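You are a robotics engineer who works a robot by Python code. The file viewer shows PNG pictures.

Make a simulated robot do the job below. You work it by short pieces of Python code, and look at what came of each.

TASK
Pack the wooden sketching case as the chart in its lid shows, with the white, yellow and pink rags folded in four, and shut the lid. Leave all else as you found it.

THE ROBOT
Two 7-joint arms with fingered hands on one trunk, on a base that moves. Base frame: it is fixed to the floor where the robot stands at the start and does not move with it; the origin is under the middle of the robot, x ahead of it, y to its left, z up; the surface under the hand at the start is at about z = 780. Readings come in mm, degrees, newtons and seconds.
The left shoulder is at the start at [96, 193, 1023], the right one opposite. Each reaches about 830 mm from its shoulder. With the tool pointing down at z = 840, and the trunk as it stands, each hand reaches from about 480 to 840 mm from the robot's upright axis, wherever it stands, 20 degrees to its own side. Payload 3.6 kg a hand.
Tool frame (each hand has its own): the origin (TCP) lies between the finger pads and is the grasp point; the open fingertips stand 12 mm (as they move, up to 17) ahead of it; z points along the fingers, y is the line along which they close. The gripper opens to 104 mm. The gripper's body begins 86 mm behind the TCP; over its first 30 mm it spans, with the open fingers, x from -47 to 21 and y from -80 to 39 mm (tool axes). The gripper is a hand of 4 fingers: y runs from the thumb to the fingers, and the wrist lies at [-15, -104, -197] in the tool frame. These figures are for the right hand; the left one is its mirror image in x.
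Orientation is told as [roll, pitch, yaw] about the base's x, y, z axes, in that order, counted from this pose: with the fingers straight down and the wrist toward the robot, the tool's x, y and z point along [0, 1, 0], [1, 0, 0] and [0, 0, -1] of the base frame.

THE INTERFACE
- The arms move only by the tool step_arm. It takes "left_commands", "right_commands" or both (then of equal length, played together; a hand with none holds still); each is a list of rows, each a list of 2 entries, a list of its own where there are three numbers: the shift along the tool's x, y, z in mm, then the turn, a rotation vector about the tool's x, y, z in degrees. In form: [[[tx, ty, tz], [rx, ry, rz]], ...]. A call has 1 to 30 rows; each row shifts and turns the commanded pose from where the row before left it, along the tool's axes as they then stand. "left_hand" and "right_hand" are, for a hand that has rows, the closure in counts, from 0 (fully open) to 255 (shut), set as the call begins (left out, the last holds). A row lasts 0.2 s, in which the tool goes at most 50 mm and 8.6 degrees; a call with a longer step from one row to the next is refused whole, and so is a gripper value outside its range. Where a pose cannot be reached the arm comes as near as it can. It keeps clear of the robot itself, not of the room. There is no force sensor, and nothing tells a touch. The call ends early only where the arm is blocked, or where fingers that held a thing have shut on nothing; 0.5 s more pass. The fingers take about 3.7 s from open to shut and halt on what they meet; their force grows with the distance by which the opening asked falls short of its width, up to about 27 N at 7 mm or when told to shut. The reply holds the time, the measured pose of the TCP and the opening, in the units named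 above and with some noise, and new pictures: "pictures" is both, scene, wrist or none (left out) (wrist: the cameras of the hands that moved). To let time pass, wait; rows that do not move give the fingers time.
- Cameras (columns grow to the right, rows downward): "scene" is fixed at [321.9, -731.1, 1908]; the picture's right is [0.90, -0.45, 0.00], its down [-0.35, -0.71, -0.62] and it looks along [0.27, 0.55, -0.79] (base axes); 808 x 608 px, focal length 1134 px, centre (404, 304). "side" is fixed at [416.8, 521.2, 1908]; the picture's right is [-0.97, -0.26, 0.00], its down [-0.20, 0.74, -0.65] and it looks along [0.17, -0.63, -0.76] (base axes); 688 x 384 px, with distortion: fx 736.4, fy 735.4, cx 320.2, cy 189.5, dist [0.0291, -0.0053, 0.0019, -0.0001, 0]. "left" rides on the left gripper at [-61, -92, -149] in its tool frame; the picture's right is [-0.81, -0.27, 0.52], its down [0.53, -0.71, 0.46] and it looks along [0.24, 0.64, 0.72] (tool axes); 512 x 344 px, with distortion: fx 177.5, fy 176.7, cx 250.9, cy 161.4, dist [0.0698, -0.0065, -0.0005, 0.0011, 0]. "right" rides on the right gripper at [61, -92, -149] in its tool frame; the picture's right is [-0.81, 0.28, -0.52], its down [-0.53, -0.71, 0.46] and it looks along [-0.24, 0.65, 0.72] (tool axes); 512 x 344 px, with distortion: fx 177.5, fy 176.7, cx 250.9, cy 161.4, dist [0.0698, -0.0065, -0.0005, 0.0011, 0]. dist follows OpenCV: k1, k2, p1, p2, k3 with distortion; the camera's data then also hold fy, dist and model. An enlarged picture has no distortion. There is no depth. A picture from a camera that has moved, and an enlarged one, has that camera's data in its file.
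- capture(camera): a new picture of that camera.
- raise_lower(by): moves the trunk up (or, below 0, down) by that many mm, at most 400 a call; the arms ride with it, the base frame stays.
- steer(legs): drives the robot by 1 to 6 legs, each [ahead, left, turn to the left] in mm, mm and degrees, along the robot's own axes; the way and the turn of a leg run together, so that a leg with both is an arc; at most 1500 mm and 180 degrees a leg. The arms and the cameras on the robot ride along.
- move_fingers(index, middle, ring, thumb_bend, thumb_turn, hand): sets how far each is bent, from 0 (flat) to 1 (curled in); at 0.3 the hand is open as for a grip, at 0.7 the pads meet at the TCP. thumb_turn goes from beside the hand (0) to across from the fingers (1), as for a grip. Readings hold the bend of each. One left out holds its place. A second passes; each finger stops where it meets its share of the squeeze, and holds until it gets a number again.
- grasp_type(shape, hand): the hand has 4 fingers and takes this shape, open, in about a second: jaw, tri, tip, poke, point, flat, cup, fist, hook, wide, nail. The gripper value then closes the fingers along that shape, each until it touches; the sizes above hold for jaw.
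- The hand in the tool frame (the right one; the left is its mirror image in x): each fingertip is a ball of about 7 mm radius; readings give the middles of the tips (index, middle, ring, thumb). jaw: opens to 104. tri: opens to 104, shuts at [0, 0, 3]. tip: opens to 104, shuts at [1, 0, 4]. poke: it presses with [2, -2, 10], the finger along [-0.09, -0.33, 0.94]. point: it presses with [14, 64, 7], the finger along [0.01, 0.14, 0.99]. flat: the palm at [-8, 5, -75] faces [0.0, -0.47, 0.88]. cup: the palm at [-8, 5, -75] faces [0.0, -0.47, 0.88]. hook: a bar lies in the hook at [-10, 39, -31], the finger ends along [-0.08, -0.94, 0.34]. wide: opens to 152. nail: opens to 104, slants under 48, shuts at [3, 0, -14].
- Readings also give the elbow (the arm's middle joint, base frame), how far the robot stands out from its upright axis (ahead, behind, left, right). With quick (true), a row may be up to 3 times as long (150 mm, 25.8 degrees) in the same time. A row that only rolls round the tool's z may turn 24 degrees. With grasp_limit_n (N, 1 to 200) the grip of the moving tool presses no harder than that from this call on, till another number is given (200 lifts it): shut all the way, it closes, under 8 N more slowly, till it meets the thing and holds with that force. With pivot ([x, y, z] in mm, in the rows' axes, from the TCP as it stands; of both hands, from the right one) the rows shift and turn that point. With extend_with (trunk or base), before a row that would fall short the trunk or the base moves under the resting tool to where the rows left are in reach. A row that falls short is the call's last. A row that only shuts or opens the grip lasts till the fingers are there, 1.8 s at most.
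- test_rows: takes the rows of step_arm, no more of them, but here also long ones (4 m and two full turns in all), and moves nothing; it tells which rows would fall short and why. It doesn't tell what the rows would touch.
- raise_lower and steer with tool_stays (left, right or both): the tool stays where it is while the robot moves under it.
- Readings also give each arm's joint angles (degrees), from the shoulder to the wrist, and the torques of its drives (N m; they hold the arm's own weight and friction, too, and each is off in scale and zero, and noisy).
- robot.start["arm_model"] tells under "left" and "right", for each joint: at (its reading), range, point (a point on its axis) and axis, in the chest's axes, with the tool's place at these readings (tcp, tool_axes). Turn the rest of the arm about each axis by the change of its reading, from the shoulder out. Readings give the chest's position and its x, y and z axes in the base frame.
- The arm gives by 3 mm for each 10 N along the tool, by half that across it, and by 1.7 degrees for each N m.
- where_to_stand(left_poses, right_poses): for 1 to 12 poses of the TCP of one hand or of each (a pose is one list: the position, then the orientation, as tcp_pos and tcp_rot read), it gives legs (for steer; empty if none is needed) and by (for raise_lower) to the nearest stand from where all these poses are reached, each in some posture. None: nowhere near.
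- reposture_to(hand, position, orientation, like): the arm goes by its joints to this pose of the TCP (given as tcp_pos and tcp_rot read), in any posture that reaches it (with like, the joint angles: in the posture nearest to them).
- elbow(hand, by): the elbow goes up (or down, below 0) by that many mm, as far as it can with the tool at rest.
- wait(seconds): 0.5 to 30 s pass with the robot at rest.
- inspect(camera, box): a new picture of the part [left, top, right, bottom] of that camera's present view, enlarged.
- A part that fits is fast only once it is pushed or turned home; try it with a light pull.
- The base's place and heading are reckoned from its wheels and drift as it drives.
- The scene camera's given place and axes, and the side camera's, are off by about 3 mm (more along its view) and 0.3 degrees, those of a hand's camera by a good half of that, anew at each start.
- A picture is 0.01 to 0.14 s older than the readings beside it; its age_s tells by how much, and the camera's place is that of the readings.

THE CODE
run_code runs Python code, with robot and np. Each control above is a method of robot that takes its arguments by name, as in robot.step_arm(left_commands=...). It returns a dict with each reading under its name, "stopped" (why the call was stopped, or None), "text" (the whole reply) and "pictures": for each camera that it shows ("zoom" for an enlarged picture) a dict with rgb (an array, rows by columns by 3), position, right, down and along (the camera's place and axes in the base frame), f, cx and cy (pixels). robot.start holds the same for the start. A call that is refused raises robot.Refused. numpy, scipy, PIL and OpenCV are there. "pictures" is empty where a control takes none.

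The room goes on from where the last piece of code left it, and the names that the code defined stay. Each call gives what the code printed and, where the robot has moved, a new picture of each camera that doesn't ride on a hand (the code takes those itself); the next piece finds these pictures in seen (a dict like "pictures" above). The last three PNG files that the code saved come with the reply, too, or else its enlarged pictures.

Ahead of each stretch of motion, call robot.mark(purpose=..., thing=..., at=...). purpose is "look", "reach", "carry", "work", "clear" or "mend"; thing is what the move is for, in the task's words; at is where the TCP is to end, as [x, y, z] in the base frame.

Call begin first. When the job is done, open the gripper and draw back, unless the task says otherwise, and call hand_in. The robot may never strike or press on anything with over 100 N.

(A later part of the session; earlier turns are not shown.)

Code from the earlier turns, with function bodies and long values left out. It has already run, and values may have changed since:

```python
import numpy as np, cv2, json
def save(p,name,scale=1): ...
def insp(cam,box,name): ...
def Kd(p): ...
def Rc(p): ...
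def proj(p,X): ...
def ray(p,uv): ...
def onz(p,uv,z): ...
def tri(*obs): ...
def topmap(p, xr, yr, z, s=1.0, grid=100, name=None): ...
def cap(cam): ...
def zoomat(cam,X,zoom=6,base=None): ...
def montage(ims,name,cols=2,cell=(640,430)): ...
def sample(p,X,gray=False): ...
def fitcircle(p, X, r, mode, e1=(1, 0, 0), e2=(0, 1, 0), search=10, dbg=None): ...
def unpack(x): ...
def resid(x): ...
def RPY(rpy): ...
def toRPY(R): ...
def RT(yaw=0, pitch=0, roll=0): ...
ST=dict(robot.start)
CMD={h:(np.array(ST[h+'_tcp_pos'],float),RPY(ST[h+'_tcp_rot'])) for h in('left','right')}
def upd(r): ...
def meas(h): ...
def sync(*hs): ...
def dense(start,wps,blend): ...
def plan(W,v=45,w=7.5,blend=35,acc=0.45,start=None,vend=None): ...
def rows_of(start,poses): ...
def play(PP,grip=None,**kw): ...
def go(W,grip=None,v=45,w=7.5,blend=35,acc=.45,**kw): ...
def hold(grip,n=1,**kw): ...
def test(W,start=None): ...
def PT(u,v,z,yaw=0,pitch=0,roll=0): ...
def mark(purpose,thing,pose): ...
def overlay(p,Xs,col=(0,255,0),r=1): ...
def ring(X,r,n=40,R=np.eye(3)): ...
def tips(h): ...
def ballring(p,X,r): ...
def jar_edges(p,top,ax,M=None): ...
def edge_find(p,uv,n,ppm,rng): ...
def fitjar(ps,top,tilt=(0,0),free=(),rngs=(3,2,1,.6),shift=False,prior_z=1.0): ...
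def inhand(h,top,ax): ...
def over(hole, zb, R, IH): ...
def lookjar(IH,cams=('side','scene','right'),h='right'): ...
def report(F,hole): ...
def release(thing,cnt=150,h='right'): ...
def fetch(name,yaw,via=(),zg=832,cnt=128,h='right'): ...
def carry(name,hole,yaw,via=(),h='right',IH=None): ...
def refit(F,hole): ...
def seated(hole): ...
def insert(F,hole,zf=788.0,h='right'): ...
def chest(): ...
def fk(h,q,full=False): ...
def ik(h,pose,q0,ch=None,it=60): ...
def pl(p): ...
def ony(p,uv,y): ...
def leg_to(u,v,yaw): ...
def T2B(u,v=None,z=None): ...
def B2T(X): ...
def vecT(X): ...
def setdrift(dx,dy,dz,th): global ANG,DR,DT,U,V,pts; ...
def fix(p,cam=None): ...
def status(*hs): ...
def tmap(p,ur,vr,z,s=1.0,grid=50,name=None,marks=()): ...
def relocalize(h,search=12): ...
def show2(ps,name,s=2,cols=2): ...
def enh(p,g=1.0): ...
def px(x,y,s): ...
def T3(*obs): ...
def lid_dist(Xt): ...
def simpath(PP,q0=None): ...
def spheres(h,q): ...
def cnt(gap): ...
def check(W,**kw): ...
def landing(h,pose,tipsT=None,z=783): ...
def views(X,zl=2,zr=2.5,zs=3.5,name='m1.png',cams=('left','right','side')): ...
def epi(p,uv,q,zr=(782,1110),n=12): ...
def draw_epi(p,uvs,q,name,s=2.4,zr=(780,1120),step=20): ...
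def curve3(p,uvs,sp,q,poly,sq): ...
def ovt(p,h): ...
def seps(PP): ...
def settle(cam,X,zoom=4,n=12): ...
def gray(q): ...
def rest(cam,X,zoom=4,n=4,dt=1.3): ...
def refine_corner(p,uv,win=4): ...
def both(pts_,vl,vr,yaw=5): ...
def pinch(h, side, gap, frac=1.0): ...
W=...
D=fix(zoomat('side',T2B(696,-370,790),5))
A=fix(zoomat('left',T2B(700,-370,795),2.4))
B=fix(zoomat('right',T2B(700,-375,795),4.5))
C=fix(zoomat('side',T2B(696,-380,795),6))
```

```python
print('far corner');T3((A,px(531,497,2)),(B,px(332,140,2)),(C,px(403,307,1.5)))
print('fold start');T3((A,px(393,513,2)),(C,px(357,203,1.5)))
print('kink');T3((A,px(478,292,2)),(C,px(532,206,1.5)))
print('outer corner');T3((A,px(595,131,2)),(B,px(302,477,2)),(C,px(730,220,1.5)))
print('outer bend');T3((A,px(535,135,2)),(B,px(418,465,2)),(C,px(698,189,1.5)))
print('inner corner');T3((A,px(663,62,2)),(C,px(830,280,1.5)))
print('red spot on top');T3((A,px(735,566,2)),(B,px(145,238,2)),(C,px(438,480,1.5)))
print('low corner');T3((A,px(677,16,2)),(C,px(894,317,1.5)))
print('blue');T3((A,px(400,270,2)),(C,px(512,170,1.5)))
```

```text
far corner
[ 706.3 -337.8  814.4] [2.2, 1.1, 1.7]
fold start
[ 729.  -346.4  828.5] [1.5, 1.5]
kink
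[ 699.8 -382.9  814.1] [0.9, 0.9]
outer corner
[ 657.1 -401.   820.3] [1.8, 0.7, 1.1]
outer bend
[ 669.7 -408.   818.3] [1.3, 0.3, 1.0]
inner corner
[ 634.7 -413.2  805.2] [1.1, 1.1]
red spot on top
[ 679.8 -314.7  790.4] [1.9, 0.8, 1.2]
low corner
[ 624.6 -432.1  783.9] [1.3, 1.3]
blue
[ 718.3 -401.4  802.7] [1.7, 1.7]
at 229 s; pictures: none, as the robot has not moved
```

```python
def digit(h,i,u,v,z,yaw,pit=0,roll=0,tip=None):
    R=RT(yaw,pit,roll);t=np.array(ST[h+'_fingertips'][i] if tip is None else tip);return (T2B(u,v,z)-R@t,R)
W={'left':[digit('left',3,688,-312,835,-65,-8),digit('left',3,688,-314,802,-60,-8),digit('left',3,725,-368,801,-60,-6),digit('left',3,768,-432,799,-60,-2),digit('left',3,778,-450,825,-62,-2)]}
s,t=check(W,v=[25,14,14,14,18],blend=8);assert t.startswith('every') and 'short' not in t and s['arms']>20
mark('mend','white rag',W['left'][-1])
go(W,v=[25,14,14,14,18],blend=8);status('left')
A=fix(zoomat('left',T2B(700,-370,795),1.5));B=fix(zoomat('right',T2B(700,-375,795),3));C=fix(zoomat('side',T2B(696,-380,795),6))
montage([A,B,C,tmap(A,(570,850),(-480,-200),788,1.7)],'m1.png',cell=(700,476))
```

```text
{'ik': 0, 'lid': 110, 'arms': 95, 'wall': 224, 'q': {'left': array([124.,  -4., -86.,  61.,  83., -54.,   3.])}, 'elb': {'left': array([ 608., -132., 1012.])}} every row is in reach
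left T [ 795.6 -484.4  828.6] rpy [  0.2  -2.  -61.8] err [-0.2  0.4 -0. ] [ 0.  -0.2  0.2] gap 60.1 q [123.3, -3.7, -84.5, 61.8, 81.7, -54.5, 3.9] elb [ 608. -132. 1007.]
t 233.4 stopped None
at 233 s; pictures: scene, side, m1.png
```

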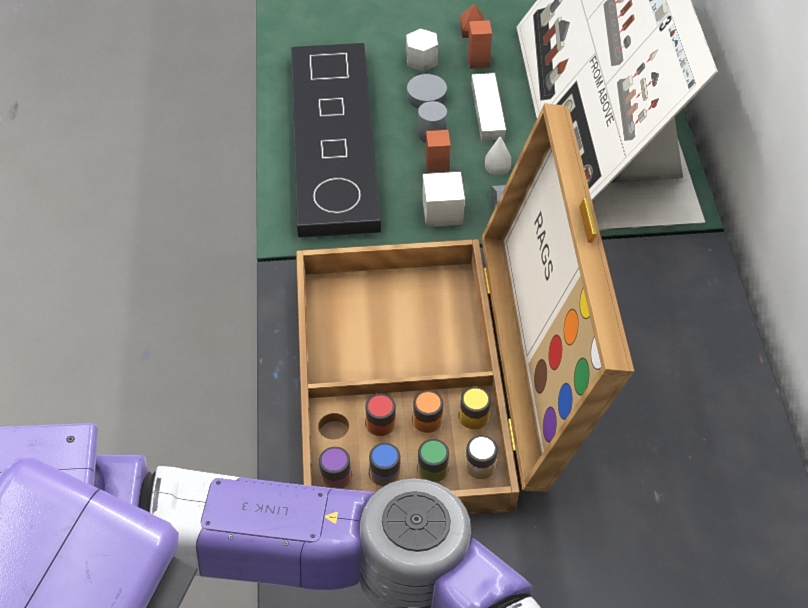

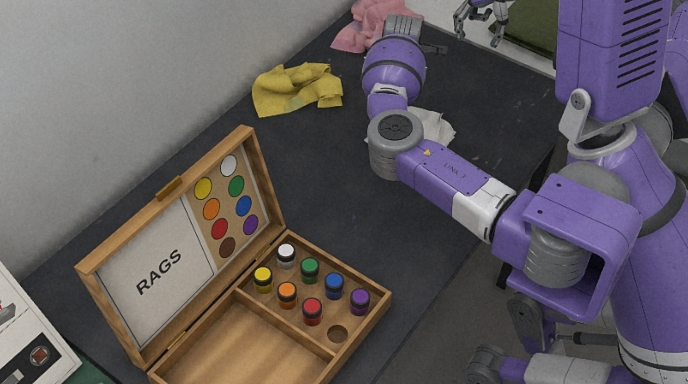

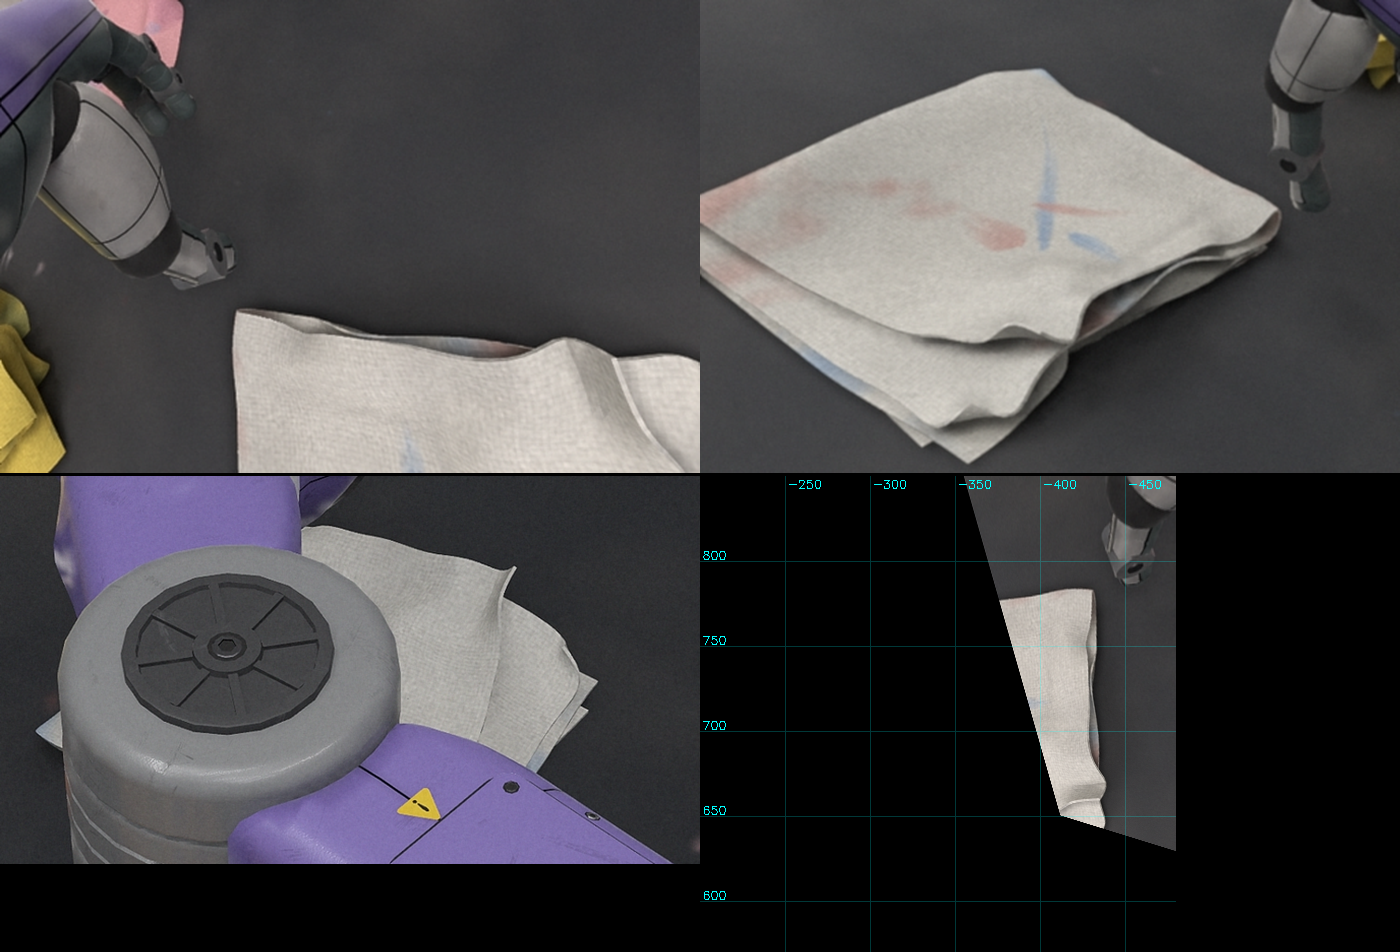

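```python
W={'left':[PT(770,-440,860,-68,-2),PT(705,-300,860,-90,-5),PT(702,-293,828,-90,-5)]}
s,t=check(W,v=[25,35,20]);assert t.startswith('every') and 'short' not in t and s['arms']>20
mark('reach','white rag',T2B(702,-293,795))
go(W,{'left':cnt(30)},v=[25,35,20],blend=20);status('left')
A=fix(zoomat('left',T2B(700,-310,795),1.3));B=fix(zoomat('right',T2B(700,-345,795),2.5));C=fix(zoomat('side',T2B(696,-340,795),6))
montage([A,tmap(B,(570,850),(-480,-200),793,1.7),C,tmap(A,(570,850),(-480,-200),793,1.7)],'m1.png',cell=(700,476))
```

```text
{'ik': 0, 'lid': 78, 'arms': 96, 'wall': 227, 'q': {'left': array([115.,  35., -75., 101., 101., -62., -29.])}, 'elb': {'left': array([566.,  72., 973.])}} every row is in reach
left T [ 701.9 -292.7  828.2] rpy [  0.2  -5.2 -89.9] err [-0.1  0.3  0.2] [-0.3 -0.1  0.1] gap 28.5 q [115.5, 35.0, -76.6, 101.1, 101.5, -60.6, -29.5] elb [566.  74. 977.]
t 236.0 stopped None
at 236 s; pictures: scene, side, m1.png
```

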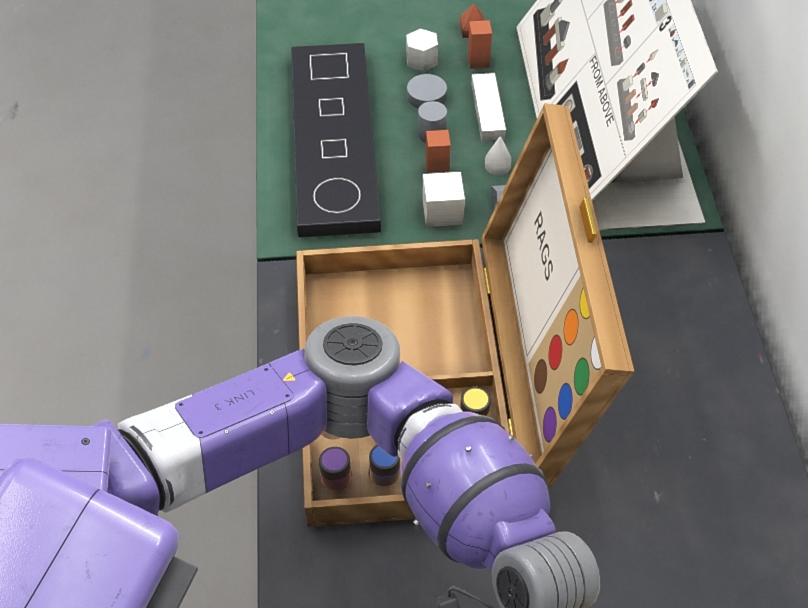

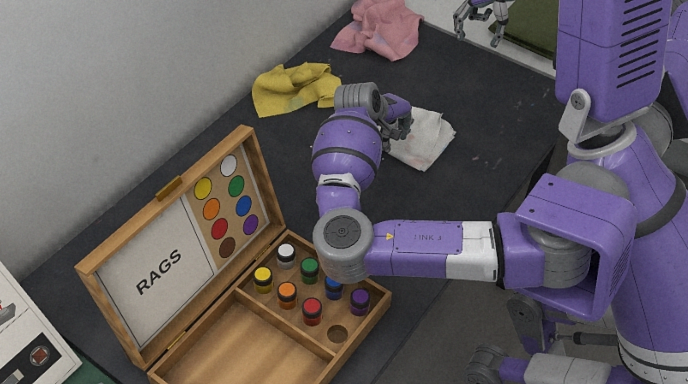

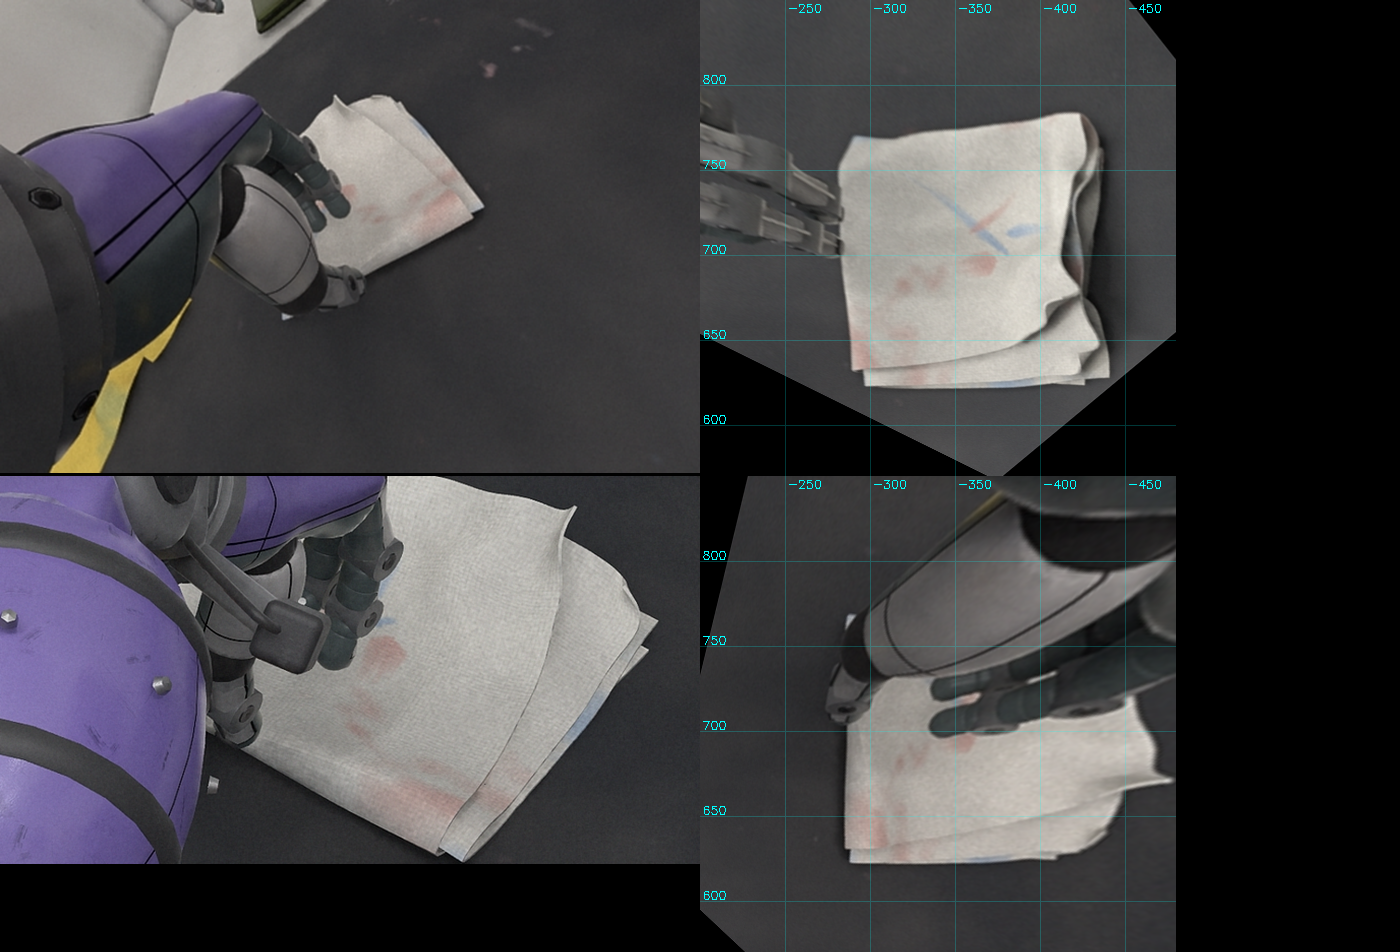

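```python
go({'left':[PT(697,-298,808,-90,-6),PT(697,-298,792.5,-90,-6)]},v=[12,8],blend=5);status('left');print(B2T(tips('left')).round(1))
A0=fix(zoomat('left',CMD['left'][0],3))
pinch('left',+1,28.5,.8);status('left');print(ST['left_fingertips'])
A=fix(zoomat('left',CMD['left'][0],3));B=fix(zoomat('right',CMD['left'][0],4));D=fix(zoomat('side',CMD['left'][0],6))
montage([A0,A,B,D],'m1.png',cell=(700,470))
```

```text
left T [ 696.9 -297.8  795.1] rpy [  0.2  -6.  -89.9] err [-0.1  0.2  2.6] [-0.1 -0.2  0.1] gap 28.9 q [111.4, 35.0, -77.6, 101.6, 98.6, -57.3, -30.5] elb [562.  74. 957.]
t 237.4 stopped None
[[ 687.9 -320.2  793.5]
 [ 706.7 -320.2  793.8]
 [ 721.4 -284.7  849.3]
 [ 697.  -274.5  790.5]]
left T [ 697.3 -309.3  794.5] rpy [  0.2  -6.2 -89.9] err [0.3 0.1 2. ] [-0.3 -0.1  0.1] gap 0.0 q [111.4, 33.3, -77.8, 100.9, 97.6, -56.9, -29.4] elb [566.  65. 956.]
t 239.3 stopped None
[[-7.6, 3.5, 4.0], [8.4, 3.8, 3.3], [25.4, -7.2, -58.2], [2.5, -9.2, 3.9]]
at 240 s; pictures: scene, side, m1.png
```

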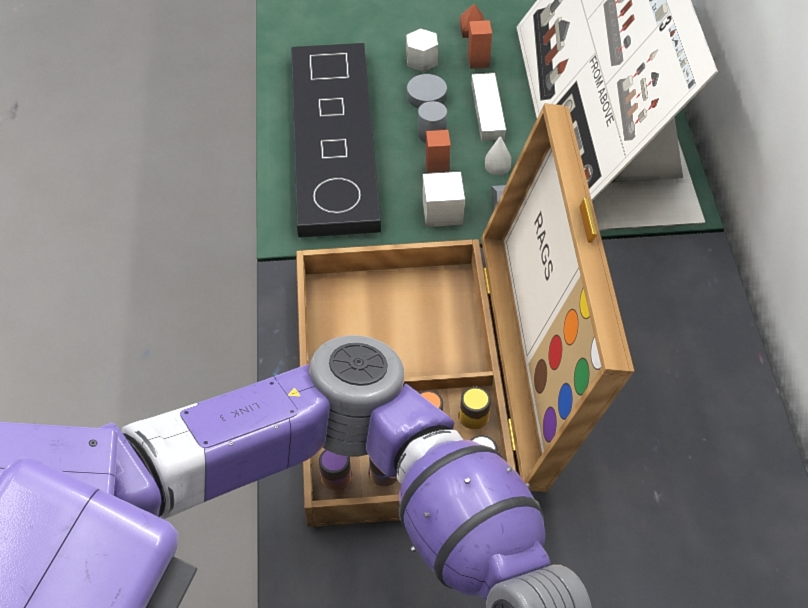

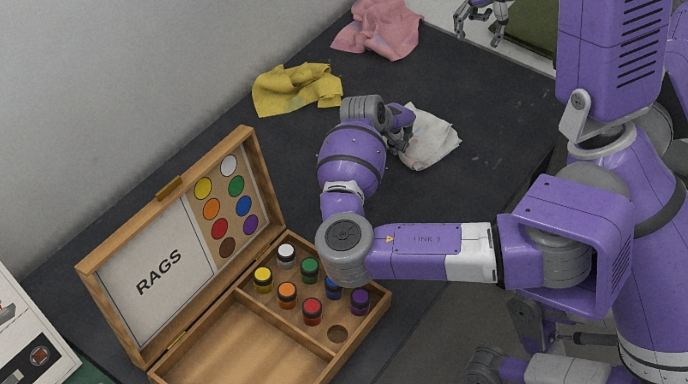

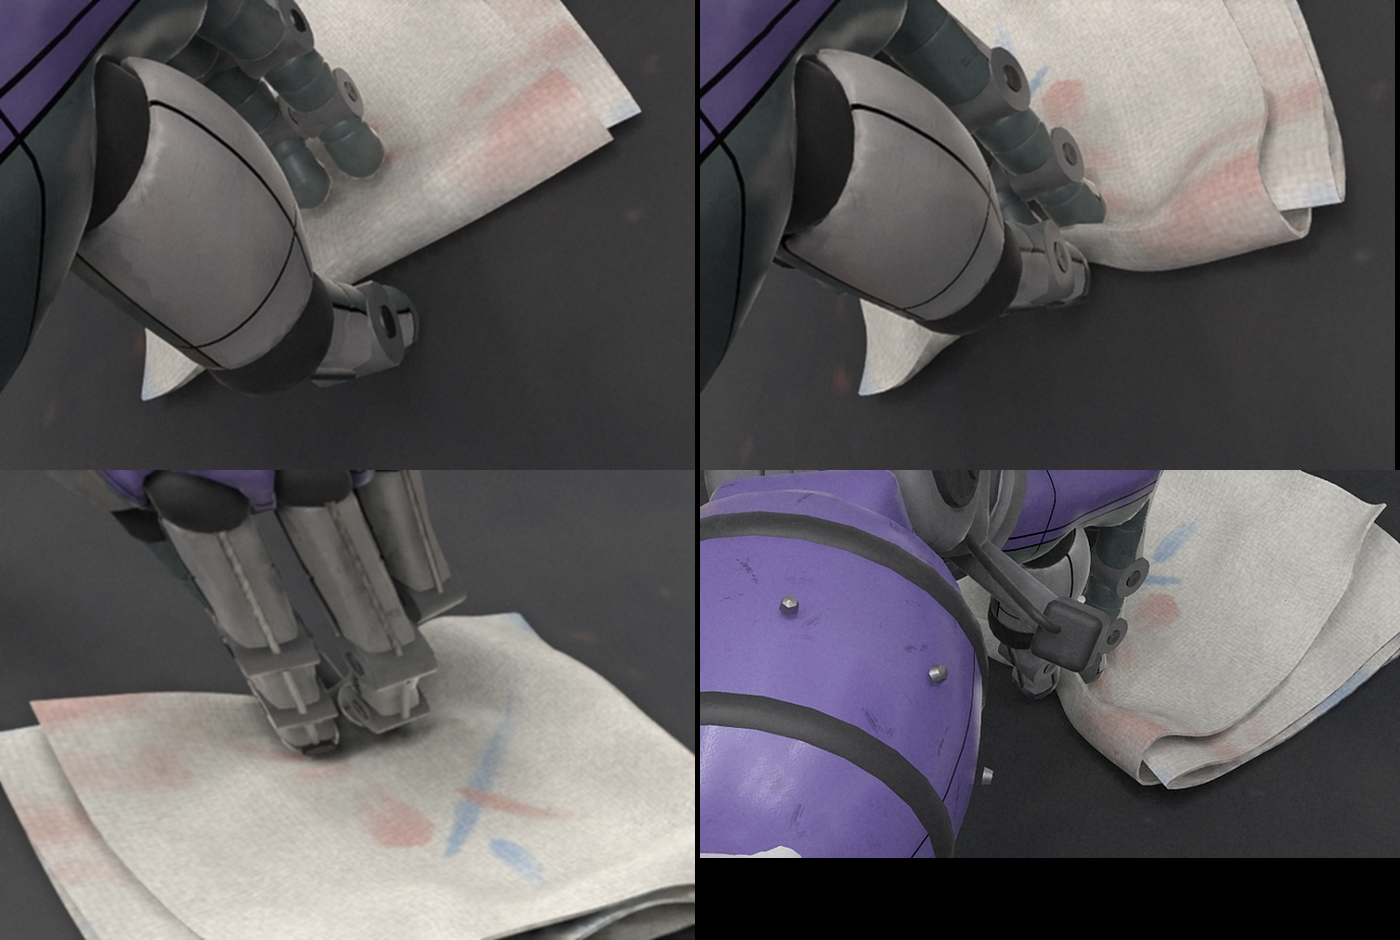

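```python
mark('carry','white rag',T2B(570,267,803))
W={'left':[PT(697,-315,830,-90,-8),PT(697,-345,900,-90,-10),PT(690,-340,965,-85,-10)]}
s,t=check(W,v=[12,20,22]);assert t.startswith('every') and 'short' not in t and s['arms']>20
go(W,v=[12,20,22],blend=25);status('left');print(ST['left_fingertips'])
X=CMD['left'][0]-[0,0,70]
A=fix(zoomat('left',X,2));B=fix(zoomat('right',X,1.8));D=fix(zoomat('side',X,5))
montage([A,B,D],'m1.png',cell=(700,470))
```

```text
{'ik': 0, 'lid': 79, 'arms': 201, 'wall': 312, 'q': {'left': array([128.,  29., -70., 101., 105., -64., -13.])}, 'elb': {'left': array([ 584.,   46., 1039.])}} every row is in reach
left T [ 689.5 -340.1  965.2] rpy [ -0.1 -10.  -85.1] err [-0.5 -0.1  0.2] [ 0.   0.1 -0.1] gap 0.0 q [128.3, 29.2, -70.1, 100.5, 105.8, -64.1, -13.4] elb [ 584.   46. 1040.]
t 242.5 stopped None
[[-8.6, 3.5, 3.7], [9.3, 5.3, 2.9], [25.1, -4.2, -64.8], [2.5, -9.2, 3.9]]
at 245 s; pictures: scene, side, m1.png
```

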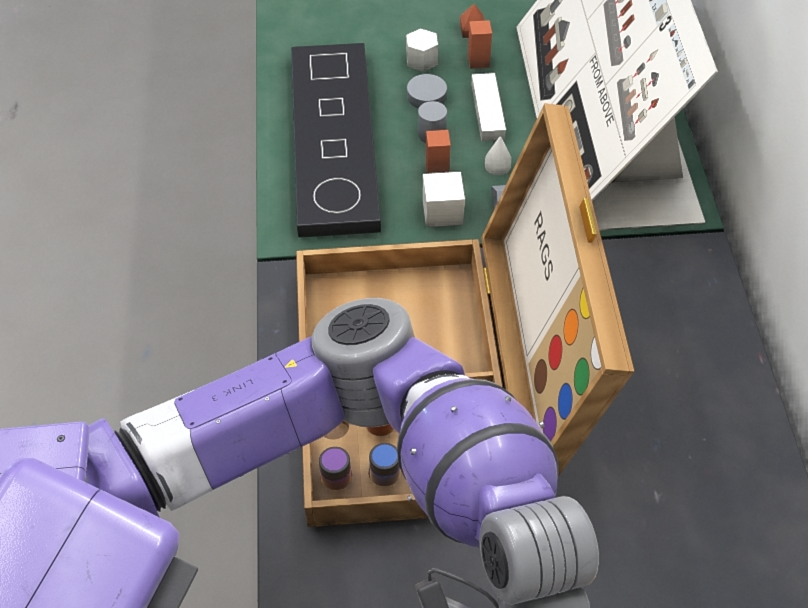

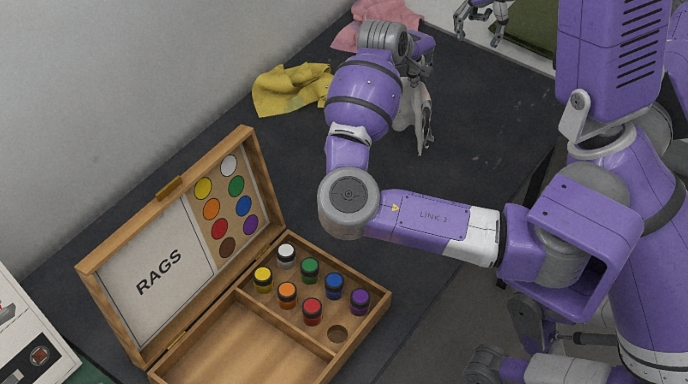

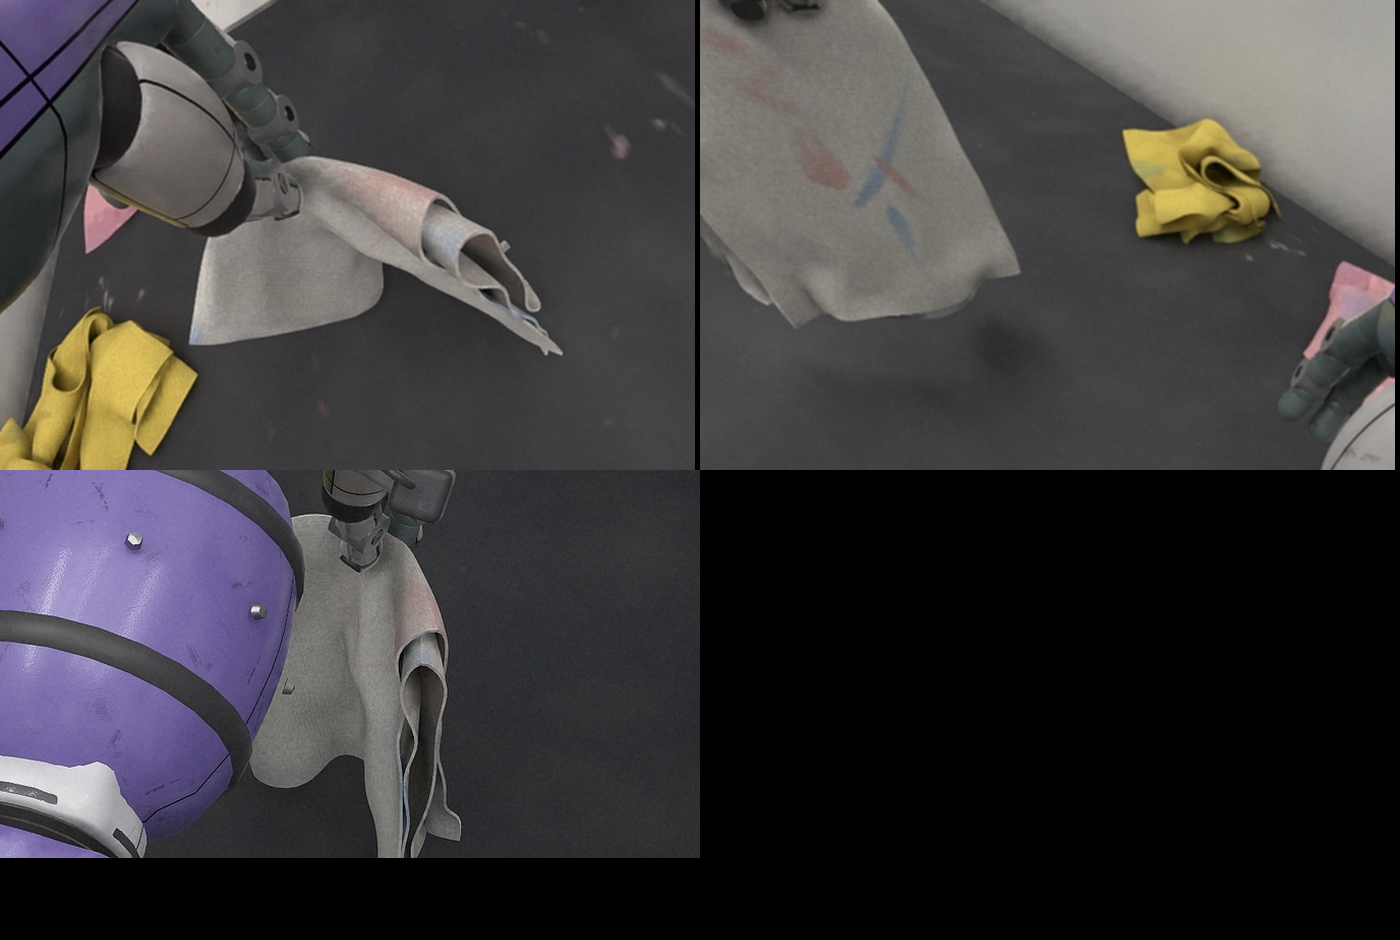

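```python
W={'left':[PT(665,-180,1015,-60,-5),PT(605,80,1020,-15,5),PT(572,267,990,0,15)]}
s,t=check(W,v=35,w=6,blend=70);assert t.startswith('every') and 'short' not in t and s['arms']>20 and s['lid']>15
mark('carry','white rag',T2B(695,267,805))
go(W,v=35,w=6,blend=70,acc=.3);status('left')
X=CMD['left'][0]-[0,0,90]
A=fix(zoomat('left',X,1.6));D=fix(zoomat('scene',X,2.6));C=fix(zoomat('side',X,2.5))
save(A,'m1.png',2);save(D,'m2.png',1);save(C,'m3.png',1.3)
```

```text
{'ik': 0, 'lid': 119, 'arms': 217, 'wall': 335, 'q': {'left': array([ 141.,   95.,  -67.,   90.,   91., -105.,   -5.])}, 'elb': {'left': array([ 296.,  230., 1034.])}} every row is in reach
left T [572.6 267.3 989.8] rpy [ 0.  14.7 -0.2] err [ 0.6  0.3 -0.2] [-0.1 -0.3 -0.2] gap 0.0 q [132.0, 95.1, -59.0, 89.8, 91.7, -104.0, -5.0] elb [ 293.  230. 1037.]
t 249.5 stopped None
at 250 s; pictures: scene, side, m1.png, m2.png, m3.png
```

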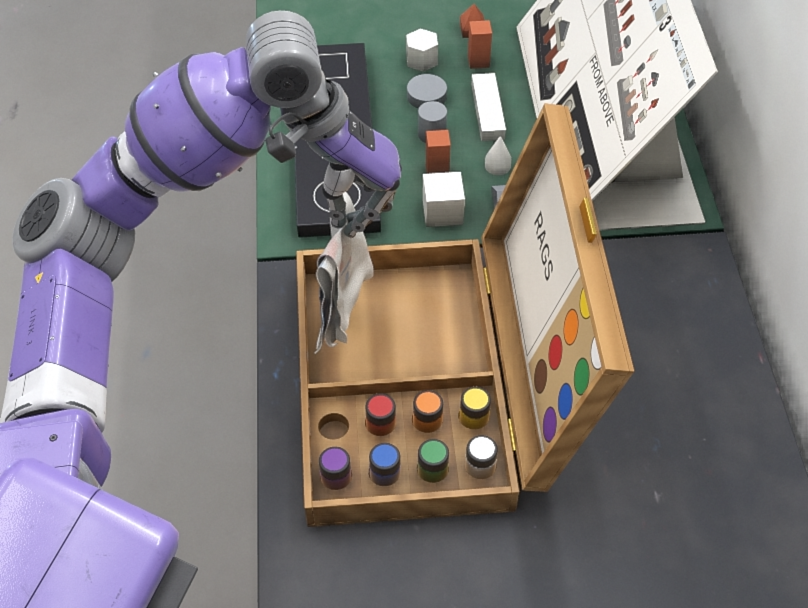

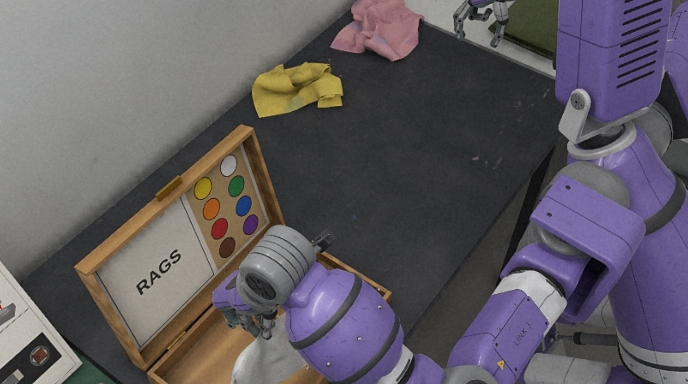

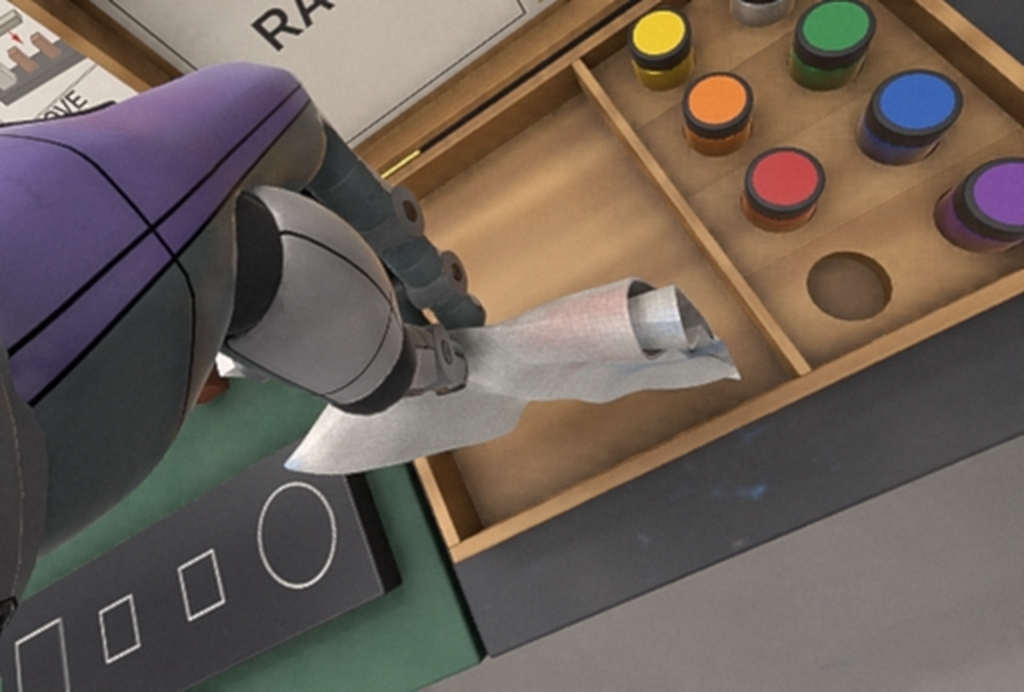

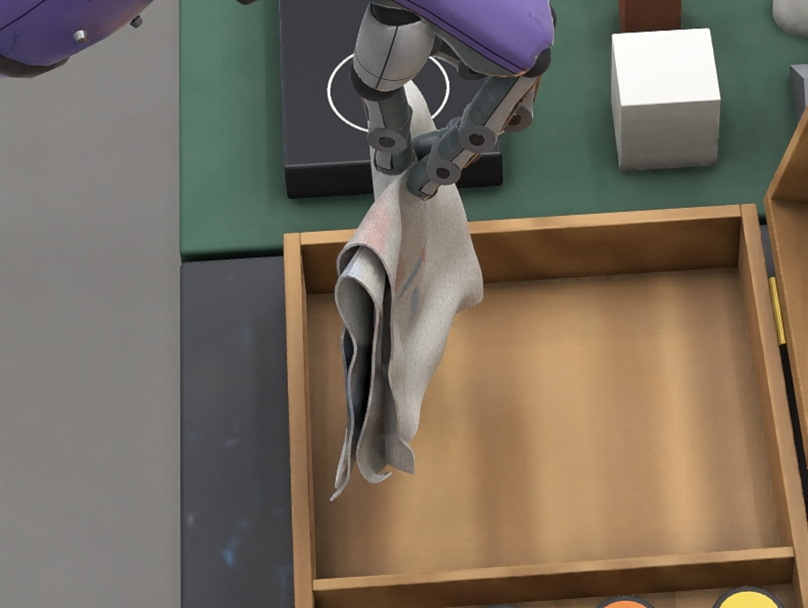

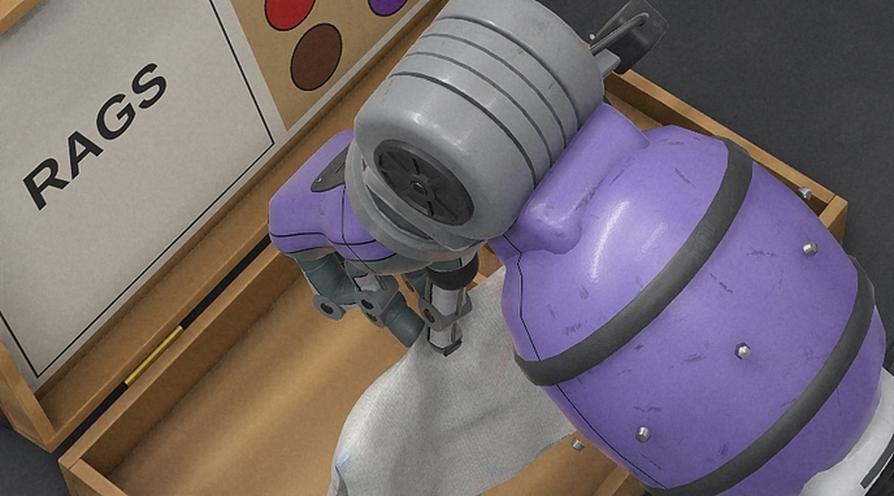

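```python
T3((A,px(738,379,2)),(D,(333,498)))
T3((A,px(285,466,2)),(C,px(338,462,1.3)))
T3((A,px(642,355,2)),(D,(338,262)))
for uv in[(525,405),(610,401),(510,432)]: print(uv,[B2T(onz(A,px(*uv,2),z)).round().tolist() for z in(835,850,870)])
for uv in[(482,300),(460,313),(413,472),(420,410)]: print(uv,[B2T(onz(D,uv,z)).round().tolist() for z in(835,850,870)])
```

```text
[525.7 197.4 850. ] [0.3, 0.3]
[562.4 340.7 984.2] [0.0, 0.0]
[538.6 219.2 984.7] [1.1, 1.1]
(525, 405) [[561.0, 296.0, 835.0], [559.0, 292.0, 850.0], [557.0, 286.0, 870.0]]
(610, 401) [[543.0, 255.0, 835.0], [542.0, 253.0, 850.0], [541.0, 250.0, 870.0]]
(510, 432) [[552.0, 310.0, 835.0], [551.0, 305.0, 850.0], [549.0, 299.0, 870.0]]
(482, 300) [[599.0, 316.0, 835.0], [599.0, 304.0, 850.0], [598.0, 288.0, 870.0]]
(460, 313) [[588.0, 309.0, 835.0], [588.0, 297.0, 850.0], [588.0, 281.0, 870.0]]
(413, 472) [[562.0, 219.0, 835.0], [562.0, 208.0, 850.0], [562.0, 194.0, 870.0]]
(420, 410) [[567.0, 254.0, 835.0], [567.0, 243.0, 850.0], [567.0, 227.0, 870.0]]
at 250 s; pictures: none, as the robot has not moved
```

```python
W={'left':[PT(576,268,938,0,22),PT(625,268,905,0,24),PT(675,268,850,0,18),PT(697,268,812,0,10)]}
s,t=check(W,v=16,blend=25);assert t.startswith('every') and 'short' not in t and s['lid']>0
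go(W,v=16,blend=25);status('left')
X=T2B(630,267,800)
A=fix(zoomat('left',X,1.2));D=fix(zoomat('scene',X,2.6));C=fix(zoomat('side',X,2.5))
montage([A,D,C,tmap(D,(490,760),(130,400),792,1.7)],'m1.png',cell=(700,480))
```

```text
{'ik': 0, 'lid': -13, 'arms': 413, 'wall': 311, 'q': {'left': array([113.,  87., -75.,  82.,  92., -64.,  -6.])}, 'elb': {'left': array([ 344.,  227., 1019.])}} every row is in reach
Traceback (most recent call last):
  File "code92", line 3, in <module>
    s,t=check(W,v=16,blend=25);assert t.startswith('every') and 'short' not in t and s['lid']>0
                                      ^^^^^^^^^^^^^^^^^^^^^^^^^^^^^^^^^^^^^^^^^^^^^^^^^^^^^^^^^
AssertionError
at 250 s; pictures: scene, side
```

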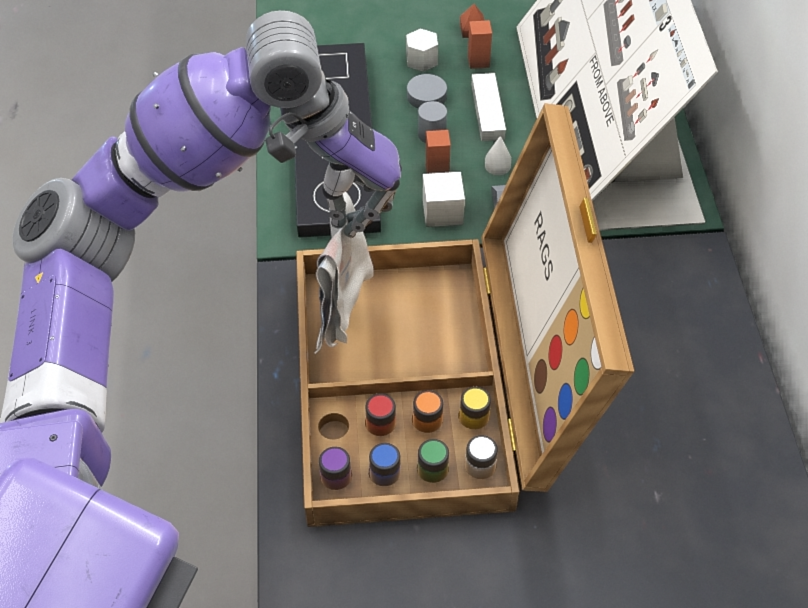

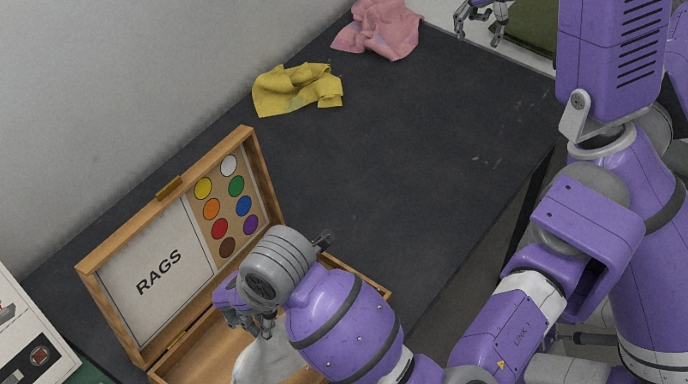

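```python
import inspect
status()
ps=cap('scene'); pd=cap('side')
save(ps,'s.png',1.5); save(pd,'d.png',1.5)
```

```text
left T [572.6 267.3 989.8] rpy [ 0.  14.7 -0.2] err [ 0.6  0.3 -0.2] [-0.1 -0.3 -0.2] gap 0.0 q [132.0, 95.1, -59.0, 89.8, 91.7, -104.0, -5.0] elb [ 293.  230. 1037.]
right T [ 690.  -600.4  900.1] rpy [14.8 -0.1 14.9] err [ 0.  -0.4  0.1] [-0.2 -0.1 -0.1] gap 55.4 q [-2.5, 91.6, 50.4, 112.4, 102.2, -60.8, 13.1] elb [ 335. -780. 1035.]
t 249.5 stopped None
at 250 s; pictures: s.png, d.png
```

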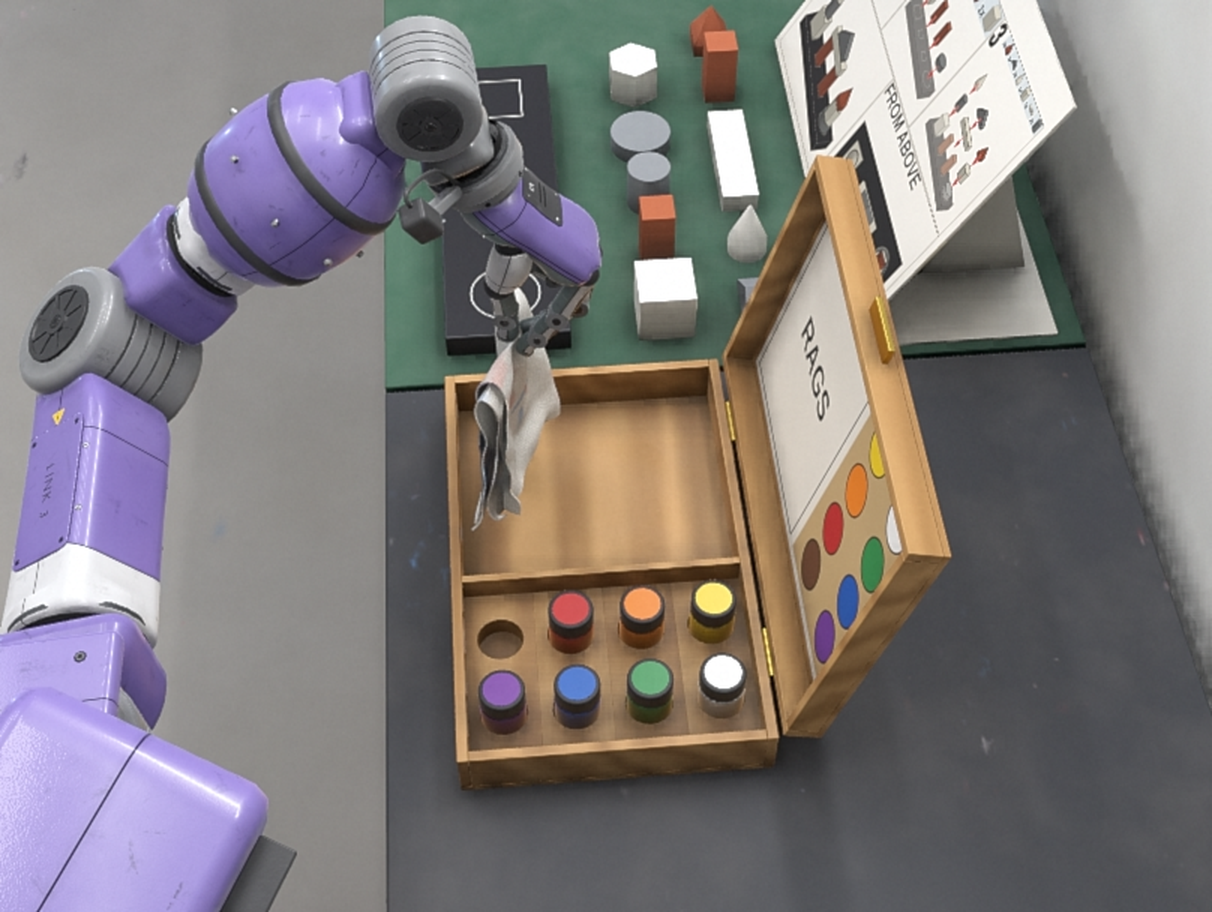

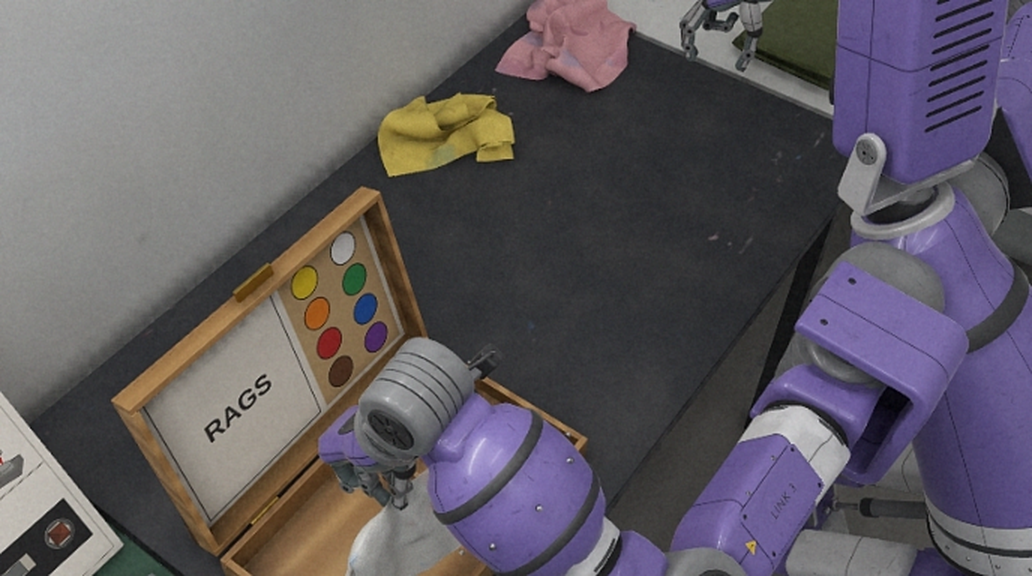

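```python
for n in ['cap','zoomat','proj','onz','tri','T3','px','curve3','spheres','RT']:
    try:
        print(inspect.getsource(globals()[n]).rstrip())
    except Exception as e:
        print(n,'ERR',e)
print(ST['left_fingertips'])
for pose in [PT(697,268,812,0,10),PT(690,268,808,0,3),PT(685,268,808,0,0),PT(690,268,808,0,-5)]:
    q,e=ik('left',pose,np.array(ST['left_joint angles'],float),it=60)
    S=spheres('left',q);Tt=B2T(S[0]);d=lid_dist(Tt)-S[1]
    print(round(e,1),q.round(),[(Tt[i].round().tolist(),S[1][i],d[i].round()) for i in np.argsort(d)[:3]])
pl=fix(cap('left'));save(pl,'l.png',2)
z=zoomat('scene',T2B(590,268,900),3);save(z,'z.png')
```

```text
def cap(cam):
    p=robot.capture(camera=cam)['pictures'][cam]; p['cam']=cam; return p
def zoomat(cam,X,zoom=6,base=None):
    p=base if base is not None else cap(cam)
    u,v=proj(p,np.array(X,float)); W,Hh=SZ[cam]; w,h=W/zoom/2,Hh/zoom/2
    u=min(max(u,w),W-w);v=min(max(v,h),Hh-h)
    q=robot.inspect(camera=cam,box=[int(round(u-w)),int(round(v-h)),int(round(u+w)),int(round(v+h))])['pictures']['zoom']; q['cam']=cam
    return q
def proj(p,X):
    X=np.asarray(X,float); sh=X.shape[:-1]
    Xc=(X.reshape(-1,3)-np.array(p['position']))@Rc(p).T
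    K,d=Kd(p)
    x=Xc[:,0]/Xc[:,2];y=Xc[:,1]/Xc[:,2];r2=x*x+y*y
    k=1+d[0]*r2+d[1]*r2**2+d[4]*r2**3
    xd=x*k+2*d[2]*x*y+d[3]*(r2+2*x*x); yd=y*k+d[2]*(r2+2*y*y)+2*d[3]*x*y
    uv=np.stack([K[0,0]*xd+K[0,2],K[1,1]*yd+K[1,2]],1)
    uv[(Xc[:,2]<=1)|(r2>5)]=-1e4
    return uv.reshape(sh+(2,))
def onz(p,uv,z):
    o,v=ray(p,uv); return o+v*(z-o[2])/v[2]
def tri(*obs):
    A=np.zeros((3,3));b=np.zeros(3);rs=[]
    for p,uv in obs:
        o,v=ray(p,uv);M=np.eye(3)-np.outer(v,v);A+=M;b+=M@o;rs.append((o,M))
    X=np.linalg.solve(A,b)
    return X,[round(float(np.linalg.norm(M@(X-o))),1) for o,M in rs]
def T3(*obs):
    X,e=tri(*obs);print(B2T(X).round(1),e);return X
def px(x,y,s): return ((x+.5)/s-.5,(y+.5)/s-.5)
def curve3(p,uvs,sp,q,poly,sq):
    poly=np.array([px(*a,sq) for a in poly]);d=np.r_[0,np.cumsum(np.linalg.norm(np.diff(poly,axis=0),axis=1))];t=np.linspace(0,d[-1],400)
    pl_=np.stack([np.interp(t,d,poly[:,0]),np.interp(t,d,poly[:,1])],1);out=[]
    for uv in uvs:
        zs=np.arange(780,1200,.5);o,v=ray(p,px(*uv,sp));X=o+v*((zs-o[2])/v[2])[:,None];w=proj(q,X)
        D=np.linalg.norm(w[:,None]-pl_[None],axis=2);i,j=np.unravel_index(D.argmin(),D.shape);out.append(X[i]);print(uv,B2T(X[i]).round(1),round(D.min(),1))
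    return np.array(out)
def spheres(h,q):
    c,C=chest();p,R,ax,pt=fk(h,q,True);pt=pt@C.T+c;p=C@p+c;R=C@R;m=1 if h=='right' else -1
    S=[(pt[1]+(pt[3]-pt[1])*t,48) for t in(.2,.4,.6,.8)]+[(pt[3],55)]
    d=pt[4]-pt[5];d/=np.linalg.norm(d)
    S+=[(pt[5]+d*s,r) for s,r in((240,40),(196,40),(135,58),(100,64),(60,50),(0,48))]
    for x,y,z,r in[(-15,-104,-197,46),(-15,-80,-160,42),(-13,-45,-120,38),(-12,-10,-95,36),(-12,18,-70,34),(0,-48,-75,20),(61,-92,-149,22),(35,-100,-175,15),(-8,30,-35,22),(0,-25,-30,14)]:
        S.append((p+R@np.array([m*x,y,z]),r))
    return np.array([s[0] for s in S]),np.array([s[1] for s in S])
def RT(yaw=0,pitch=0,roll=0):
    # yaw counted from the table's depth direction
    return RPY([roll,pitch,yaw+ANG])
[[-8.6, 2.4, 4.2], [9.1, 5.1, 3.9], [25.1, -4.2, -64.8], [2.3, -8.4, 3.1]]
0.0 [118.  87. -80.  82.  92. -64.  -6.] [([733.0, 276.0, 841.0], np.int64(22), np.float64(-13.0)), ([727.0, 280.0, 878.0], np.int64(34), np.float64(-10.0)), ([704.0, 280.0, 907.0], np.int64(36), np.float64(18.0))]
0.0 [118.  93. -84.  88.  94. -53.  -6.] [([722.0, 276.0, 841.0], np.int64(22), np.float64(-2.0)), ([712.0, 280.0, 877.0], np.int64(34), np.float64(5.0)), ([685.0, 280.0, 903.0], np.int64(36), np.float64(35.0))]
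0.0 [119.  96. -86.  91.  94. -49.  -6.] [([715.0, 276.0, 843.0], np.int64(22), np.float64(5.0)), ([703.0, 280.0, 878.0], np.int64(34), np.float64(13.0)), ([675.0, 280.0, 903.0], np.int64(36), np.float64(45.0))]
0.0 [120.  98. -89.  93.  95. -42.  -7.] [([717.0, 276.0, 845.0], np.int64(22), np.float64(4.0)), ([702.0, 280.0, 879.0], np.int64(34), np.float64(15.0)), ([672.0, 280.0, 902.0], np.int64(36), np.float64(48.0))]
at 250 s; pictures: l.png, z.png
```

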